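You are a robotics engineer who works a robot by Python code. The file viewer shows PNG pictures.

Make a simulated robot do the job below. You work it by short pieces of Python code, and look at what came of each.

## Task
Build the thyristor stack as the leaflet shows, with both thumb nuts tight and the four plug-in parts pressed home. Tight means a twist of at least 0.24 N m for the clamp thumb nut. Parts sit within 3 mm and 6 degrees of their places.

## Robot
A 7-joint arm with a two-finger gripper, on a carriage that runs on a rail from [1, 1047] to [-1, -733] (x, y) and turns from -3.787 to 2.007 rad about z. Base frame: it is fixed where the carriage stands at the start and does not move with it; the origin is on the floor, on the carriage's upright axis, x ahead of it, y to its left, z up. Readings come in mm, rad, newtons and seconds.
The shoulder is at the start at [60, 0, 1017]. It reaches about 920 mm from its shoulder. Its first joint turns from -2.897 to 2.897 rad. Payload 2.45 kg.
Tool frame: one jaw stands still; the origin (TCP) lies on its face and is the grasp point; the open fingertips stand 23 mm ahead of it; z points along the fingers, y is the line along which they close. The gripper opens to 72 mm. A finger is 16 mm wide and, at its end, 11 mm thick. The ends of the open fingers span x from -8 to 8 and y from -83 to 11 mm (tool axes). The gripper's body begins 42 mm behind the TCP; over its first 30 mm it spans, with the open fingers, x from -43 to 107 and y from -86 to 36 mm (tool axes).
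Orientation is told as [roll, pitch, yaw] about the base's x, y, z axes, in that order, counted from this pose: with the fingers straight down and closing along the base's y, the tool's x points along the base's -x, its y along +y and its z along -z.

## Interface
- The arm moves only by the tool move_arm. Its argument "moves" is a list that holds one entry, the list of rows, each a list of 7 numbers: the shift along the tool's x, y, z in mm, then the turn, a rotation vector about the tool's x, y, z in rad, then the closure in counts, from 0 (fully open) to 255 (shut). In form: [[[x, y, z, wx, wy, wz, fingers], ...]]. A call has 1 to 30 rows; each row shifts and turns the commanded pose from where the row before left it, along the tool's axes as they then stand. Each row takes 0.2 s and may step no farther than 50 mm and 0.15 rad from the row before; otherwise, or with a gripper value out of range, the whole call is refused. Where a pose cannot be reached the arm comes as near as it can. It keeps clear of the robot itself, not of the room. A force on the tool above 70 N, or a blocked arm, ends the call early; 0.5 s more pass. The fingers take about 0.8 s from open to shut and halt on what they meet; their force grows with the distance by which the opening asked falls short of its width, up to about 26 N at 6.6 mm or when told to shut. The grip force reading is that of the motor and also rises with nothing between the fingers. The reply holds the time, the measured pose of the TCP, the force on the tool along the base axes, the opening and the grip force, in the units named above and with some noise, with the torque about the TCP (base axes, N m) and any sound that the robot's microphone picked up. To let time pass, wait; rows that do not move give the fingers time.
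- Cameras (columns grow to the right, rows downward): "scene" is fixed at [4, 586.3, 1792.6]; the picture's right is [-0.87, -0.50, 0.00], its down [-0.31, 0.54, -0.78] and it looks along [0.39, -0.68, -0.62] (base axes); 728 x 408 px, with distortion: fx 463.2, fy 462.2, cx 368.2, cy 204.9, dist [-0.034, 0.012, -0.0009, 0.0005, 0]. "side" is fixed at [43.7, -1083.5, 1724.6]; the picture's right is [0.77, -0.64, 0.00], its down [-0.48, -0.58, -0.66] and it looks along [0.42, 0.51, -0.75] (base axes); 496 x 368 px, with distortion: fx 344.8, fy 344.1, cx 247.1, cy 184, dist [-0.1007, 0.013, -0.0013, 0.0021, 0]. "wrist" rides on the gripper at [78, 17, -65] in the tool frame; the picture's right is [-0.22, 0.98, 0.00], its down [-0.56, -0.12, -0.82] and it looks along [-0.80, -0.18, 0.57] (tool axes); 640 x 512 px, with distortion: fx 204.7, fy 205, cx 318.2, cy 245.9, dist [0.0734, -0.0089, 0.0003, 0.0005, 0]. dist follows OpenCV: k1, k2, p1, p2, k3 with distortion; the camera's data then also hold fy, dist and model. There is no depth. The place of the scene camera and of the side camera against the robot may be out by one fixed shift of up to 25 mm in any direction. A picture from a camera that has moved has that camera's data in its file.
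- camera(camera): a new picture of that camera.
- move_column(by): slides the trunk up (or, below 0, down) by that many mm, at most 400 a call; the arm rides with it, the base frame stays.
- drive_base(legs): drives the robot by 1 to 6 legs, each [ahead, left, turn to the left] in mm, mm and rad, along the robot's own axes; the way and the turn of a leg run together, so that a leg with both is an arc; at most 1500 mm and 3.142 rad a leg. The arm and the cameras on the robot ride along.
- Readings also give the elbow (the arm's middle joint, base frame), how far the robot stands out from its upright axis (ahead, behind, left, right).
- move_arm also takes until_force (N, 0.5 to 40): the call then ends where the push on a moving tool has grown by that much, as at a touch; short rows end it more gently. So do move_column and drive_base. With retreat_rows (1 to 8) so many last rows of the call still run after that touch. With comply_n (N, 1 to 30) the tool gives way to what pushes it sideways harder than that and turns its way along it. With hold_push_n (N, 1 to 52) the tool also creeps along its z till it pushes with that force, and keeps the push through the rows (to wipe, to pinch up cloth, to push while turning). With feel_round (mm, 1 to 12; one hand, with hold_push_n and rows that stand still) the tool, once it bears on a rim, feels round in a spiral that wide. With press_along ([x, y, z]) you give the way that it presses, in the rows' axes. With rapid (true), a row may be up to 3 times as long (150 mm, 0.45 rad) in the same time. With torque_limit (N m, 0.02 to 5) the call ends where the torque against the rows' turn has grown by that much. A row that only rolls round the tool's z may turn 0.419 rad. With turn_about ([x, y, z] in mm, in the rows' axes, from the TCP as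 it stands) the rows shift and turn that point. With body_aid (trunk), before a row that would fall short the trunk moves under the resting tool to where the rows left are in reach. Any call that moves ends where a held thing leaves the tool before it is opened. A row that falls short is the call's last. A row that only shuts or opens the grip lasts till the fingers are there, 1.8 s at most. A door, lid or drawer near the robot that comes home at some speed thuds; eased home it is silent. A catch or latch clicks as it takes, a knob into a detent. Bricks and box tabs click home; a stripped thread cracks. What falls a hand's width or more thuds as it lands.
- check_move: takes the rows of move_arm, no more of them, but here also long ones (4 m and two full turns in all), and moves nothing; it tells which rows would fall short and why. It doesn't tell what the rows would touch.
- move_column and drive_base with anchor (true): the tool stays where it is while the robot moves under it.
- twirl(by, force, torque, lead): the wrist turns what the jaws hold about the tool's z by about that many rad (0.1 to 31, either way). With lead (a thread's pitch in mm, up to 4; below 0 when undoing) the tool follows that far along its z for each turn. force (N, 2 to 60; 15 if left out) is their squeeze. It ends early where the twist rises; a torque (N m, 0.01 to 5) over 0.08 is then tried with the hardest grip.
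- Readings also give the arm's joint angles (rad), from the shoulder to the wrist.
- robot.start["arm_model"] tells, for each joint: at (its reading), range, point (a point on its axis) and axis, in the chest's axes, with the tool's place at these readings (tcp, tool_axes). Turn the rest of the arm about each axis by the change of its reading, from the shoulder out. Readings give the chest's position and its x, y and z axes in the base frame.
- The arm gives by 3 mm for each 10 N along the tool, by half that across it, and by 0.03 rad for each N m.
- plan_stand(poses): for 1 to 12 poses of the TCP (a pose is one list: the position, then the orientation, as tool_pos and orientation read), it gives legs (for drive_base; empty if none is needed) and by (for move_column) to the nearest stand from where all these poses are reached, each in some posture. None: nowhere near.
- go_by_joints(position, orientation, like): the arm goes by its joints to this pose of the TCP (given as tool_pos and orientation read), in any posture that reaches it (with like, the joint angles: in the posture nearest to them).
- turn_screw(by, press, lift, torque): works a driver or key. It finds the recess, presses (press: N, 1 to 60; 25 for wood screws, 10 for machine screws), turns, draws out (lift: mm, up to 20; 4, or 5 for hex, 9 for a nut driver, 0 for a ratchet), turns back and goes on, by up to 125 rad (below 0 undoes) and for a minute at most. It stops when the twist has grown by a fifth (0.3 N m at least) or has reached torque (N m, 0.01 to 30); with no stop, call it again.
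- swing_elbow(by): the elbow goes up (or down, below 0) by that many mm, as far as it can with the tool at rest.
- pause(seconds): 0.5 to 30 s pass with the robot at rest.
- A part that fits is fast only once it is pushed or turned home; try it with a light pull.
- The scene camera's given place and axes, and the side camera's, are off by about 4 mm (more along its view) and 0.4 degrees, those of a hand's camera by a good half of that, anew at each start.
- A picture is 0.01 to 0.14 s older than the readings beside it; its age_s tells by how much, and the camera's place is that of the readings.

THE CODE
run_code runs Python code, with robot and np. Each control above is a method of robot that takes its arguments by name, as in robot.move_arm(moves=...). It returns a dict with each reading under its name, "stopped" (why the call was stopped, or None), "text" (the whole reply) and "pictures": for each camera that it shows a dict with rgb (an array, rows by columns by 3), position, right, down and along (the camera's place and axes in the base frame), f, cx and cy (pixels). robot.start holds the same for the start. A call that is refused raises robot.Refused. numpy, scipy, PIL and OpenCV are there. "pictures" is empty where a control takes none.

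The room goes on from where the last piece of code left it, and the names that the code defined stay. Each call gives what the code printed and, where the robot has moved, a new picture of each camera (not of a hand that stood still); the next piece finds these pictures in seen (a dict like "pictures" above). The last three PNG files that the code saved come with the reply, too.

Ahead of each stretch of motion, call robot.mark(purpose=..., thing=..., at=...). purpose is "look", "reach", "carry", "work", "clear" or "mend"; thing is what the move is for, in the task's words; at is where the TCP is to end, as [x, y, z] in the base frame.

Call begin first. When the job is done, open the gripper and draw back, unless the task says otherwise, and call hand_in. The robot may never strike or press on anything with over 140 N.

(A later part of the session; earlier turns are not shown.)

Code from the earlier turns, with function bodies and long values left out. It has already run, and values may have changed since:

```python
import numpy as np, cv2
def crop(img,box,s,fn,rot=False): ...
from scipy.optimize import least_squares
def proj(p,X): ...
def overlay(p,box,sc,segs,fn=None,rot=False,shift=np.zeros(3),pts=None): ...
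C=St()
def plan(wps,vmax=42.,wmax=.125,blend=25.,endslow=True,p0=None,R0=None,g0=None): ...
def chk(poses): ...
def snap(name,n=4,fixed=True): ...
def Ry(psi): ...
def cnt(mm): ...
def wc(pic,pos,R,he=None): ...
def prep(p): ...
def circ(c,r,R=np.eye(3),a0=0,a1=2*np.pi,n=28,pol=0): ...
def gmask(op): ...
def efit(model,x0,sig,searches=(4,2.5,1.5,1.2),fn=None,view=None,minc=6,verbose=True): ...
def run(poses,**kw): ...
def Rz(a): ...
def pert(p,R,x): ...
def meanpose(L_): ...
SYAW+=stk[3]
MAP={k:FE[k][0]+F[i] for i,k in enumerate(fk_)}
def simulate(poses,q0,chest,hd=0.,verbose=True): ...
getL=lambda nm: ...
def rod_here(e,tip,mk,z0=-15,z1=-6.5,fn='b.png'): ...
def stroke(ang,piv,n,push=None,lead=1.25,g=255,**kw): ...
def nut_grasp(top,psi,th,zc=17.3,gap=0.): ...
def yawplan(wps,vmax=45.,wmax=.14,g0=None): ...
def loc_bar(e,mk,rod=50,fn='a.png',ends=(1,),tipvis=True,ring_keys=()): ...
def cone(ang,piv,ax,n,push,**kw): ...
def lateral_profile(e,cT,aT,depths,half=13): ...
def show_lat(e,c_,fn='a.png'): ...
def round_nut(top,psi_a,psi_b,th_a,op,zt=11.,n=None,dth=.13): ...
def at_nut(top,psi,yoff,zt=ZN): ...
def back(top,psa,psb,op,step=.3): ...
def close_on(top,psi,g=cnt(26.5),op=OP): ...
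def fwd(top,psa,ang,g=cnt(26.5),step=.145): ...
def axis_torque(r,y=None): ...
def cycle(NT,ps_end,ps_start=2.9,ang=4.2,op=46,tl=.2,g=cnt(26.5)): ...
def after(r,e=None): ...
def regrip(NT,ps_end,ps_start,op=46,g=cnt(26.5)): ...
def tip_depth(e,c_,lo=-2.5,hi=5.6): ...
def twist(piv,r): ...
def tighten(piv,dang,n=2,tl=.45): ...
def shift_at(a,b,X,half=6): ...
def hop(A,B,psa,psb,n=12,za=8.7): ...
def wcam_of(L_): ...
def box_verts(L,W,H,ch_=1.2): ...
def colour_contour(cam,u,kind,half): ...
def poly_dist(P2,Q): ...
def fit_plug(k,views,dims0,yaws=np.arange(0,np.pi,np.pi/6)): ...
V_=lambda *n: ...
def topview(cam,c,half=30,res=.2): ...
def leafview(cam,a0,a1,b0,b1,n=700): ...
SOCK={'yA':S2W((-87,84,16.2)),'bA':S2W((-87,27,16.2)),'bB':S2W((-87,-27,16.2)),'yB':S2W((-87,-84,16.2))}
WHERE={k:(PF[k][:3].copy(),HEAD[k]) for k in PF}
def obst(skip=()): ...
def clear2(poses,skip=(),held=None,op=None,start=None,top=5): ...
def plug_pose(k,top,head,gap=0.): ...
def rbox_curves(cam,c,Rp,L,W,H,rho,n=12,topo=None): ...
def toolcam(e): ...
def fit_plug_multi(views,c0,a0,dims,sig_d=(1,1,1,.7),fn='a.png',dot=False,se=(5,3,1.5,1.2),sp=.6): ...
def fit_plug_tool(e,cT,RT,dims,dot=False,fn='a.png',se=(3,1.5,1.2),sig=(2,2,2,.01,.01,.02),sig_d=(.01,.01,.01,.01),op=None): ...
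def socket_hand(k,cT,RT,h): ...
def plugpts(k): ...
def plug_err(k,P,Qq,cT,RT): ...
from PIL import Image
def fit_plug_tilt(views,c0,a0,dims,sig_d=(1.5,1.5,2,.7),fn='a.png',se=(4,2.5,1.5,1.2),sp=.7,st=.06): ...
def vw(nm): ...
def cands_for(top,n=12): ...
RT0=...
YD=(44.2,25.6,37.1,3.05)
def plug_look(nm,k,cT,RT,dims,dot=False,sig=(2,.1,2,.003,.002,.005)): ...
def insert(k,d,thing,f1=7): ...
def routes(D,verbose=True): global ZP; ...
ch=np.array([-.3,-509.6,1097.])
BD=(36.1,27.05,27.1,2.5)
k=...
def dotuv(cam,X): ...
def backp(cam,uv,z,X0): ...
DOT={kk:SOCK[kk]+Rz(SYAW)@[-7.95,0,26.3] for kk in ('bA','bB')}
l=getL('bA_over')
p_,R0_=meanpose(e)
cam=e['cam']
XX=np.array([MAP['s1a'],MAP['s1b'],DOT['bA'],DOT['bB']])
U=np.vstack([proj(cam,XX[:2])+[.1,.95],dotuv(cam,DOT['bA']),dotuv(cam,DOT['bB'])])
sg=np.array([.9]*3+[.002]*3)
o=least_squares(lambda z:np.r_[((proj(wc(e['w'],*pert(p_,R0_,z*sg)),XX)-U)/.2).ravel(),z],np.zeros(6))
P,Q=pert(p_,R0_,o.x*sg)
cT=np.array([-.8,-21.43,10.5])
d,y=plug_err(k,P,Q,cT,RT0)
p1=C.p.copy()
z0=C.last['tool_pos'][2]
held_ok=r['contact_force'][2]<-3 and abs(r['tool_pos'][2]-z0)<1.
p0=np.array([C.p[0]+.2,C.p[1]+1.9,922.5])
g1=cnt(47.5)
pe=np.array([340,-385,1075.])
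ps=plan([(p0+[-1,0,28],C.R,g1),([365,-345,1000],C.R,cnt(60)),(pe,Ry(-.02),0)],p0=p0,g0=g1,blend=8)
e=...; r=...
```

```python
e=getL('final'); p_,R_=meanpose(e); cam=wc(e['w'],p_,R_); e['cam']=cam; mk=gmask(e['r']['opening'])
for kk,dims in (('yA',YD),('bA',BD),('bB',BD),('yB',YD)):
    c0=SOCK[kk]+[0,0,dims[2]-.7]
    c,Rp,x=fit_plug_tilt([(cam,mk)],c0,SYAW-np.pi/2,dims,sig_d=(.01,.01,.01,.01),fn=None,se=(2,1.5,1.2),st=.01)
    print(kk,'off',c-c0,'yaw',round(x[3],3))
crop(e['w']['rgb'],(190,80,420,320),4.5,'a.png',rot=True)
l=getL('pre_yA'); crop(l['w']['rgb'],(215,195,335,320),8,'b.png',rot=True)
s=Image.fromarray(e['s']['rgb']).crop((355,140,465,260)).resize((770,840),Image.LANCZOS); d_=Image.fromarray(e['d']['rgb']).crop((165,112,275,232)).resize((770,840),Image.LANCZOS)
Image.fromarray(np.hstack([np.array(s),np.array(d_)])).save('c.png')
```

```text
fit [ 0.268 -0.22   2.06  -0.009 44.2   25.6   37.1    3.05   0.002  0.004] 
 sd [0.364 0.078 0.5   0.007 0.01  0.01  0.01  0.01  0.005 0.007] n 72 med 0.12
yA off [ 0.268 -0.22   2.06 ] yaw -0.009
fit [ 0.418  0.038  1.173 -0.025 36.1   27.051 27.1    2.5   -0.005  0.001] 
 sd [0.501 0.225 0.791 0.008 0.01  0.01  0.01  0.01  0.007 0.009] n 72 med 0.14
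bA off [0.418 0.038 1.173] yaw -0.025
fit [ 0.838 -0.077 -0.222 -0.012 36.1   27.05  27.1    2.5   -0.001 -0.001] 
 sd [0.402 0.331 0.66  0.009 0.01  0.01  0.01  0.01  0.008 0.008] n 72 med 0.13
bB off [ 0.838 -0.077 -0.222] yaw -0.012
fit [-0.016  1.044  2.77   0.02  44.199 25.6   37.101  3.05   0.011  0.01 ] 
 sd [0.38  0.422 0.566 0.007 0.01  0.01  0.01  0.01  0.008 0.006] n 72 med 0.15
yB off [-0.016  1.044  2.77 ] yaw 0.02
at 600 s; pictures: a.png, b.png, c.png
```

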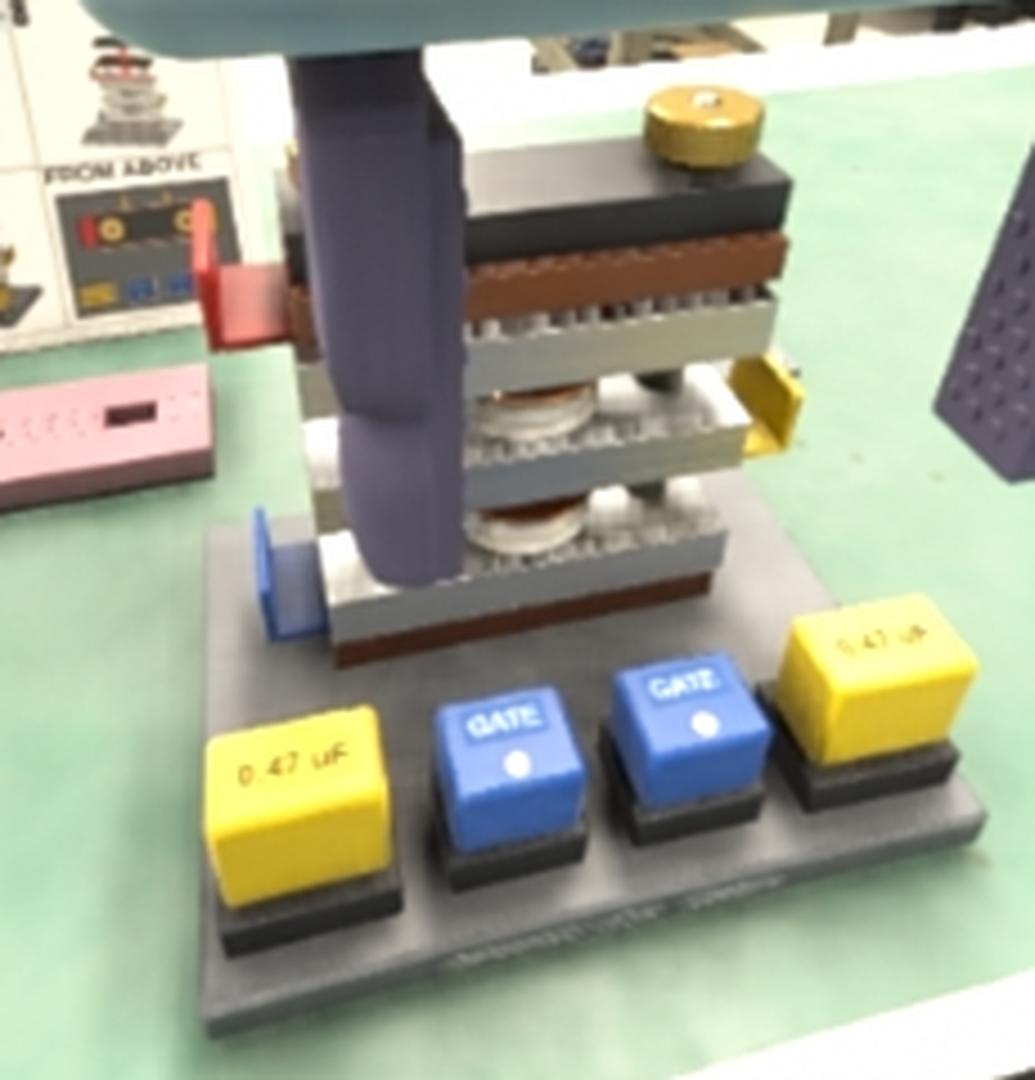

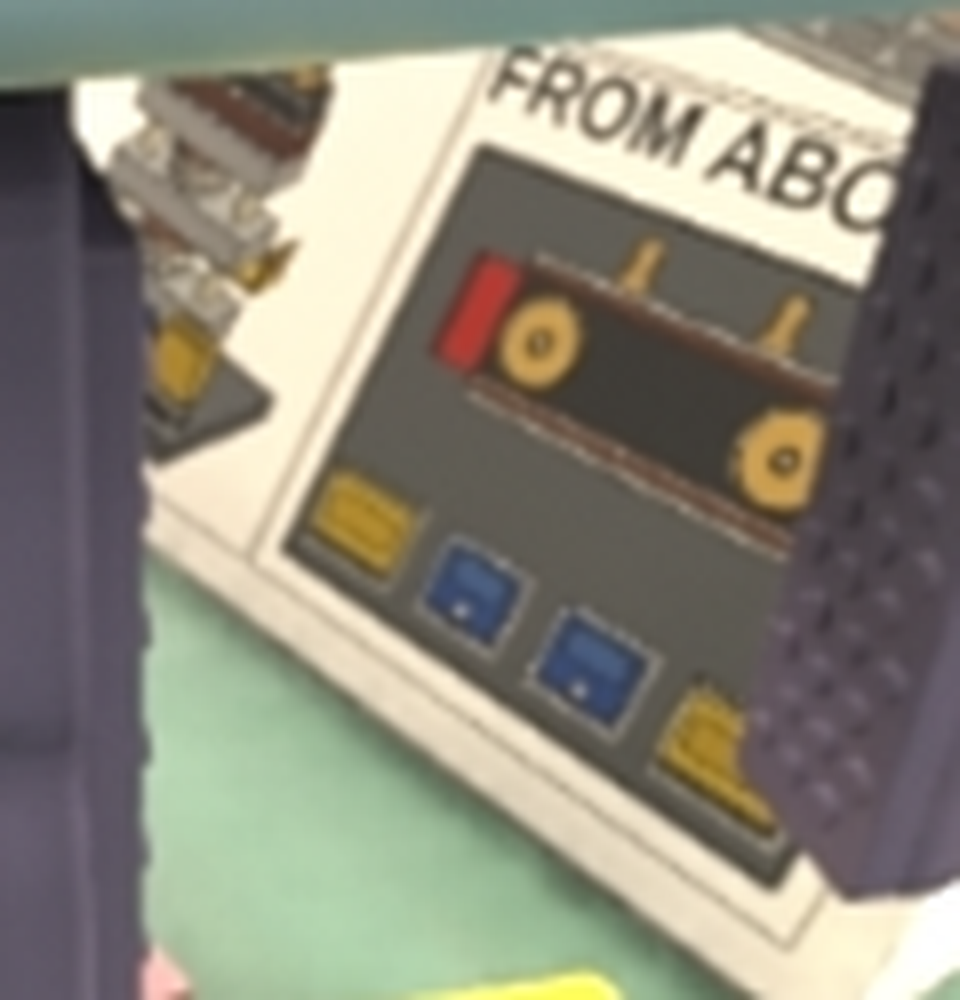

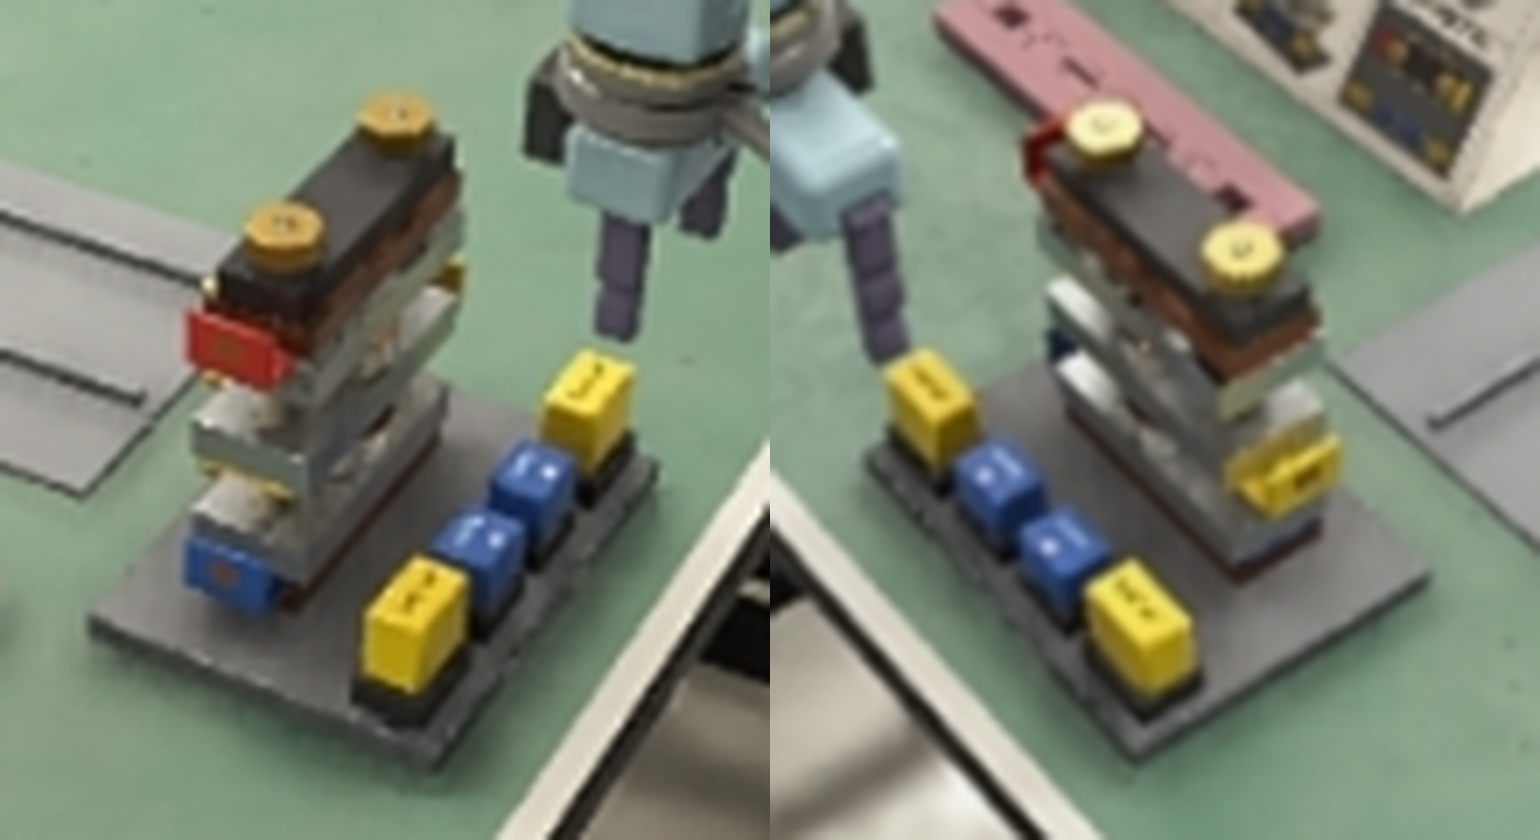

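```python
def seat(kk,dims,nm):
    cam,mk=vw(nm); prep(cam); c0=SOCK[kk]+[0,0,dims[2]-.9]; Rp=Rz(SYAW-np.pi/2); topo=rbox_curves(cam,c0,Rp,*dims)
    x=efit(lambda x:[(cam,rbox_curves(cam,c0+[0,0,x[0]],Rp,dims[0]+x[1],dims[1]+x[1],dims[2]+x[1],dims[3],topo=topo),mk)],[0,0],[4,.5],searches=(2,1.5,1.2),verbose=False)
    print(kk,nm,'top z',round(c0[2]+x[0]-x[1]/2,2),'grow',round(x[1],2))
for nm in ('bA_over','bA_in','after_drive','final'): seat('yB',YD,nm)
for nm in ('yB_over','yB_in','final'): seat('bB',BD,nm)
seat('bA',BD,'final'); seat('yA',YD,'final')
print('seated tops when pressed: yellow',921.4-9.1,'blue',909.5-7.0)
```

```text
yB bA_over top z 912.45 grow 0.12
yB bA_in top z 912.3 grow -0.05
yB after_drive top z 912.78 grow -0.01
yB final top z 914.18 grow 0.04
bB yB_over top z 902.34 grow 0.25
bB yB_in top z 902.34 grow 0.17
bB final top z 903.78 grow -0.21
bA final top z 904.63 grow -0.08
yA final top z 915.13 grow 0.0
seated tops when pressed: yellow 912.3 blue 902.5
at 600 s; pictures: none, as the robot has not moved
```

Request:
hand_in()

```text
Handed in.
```

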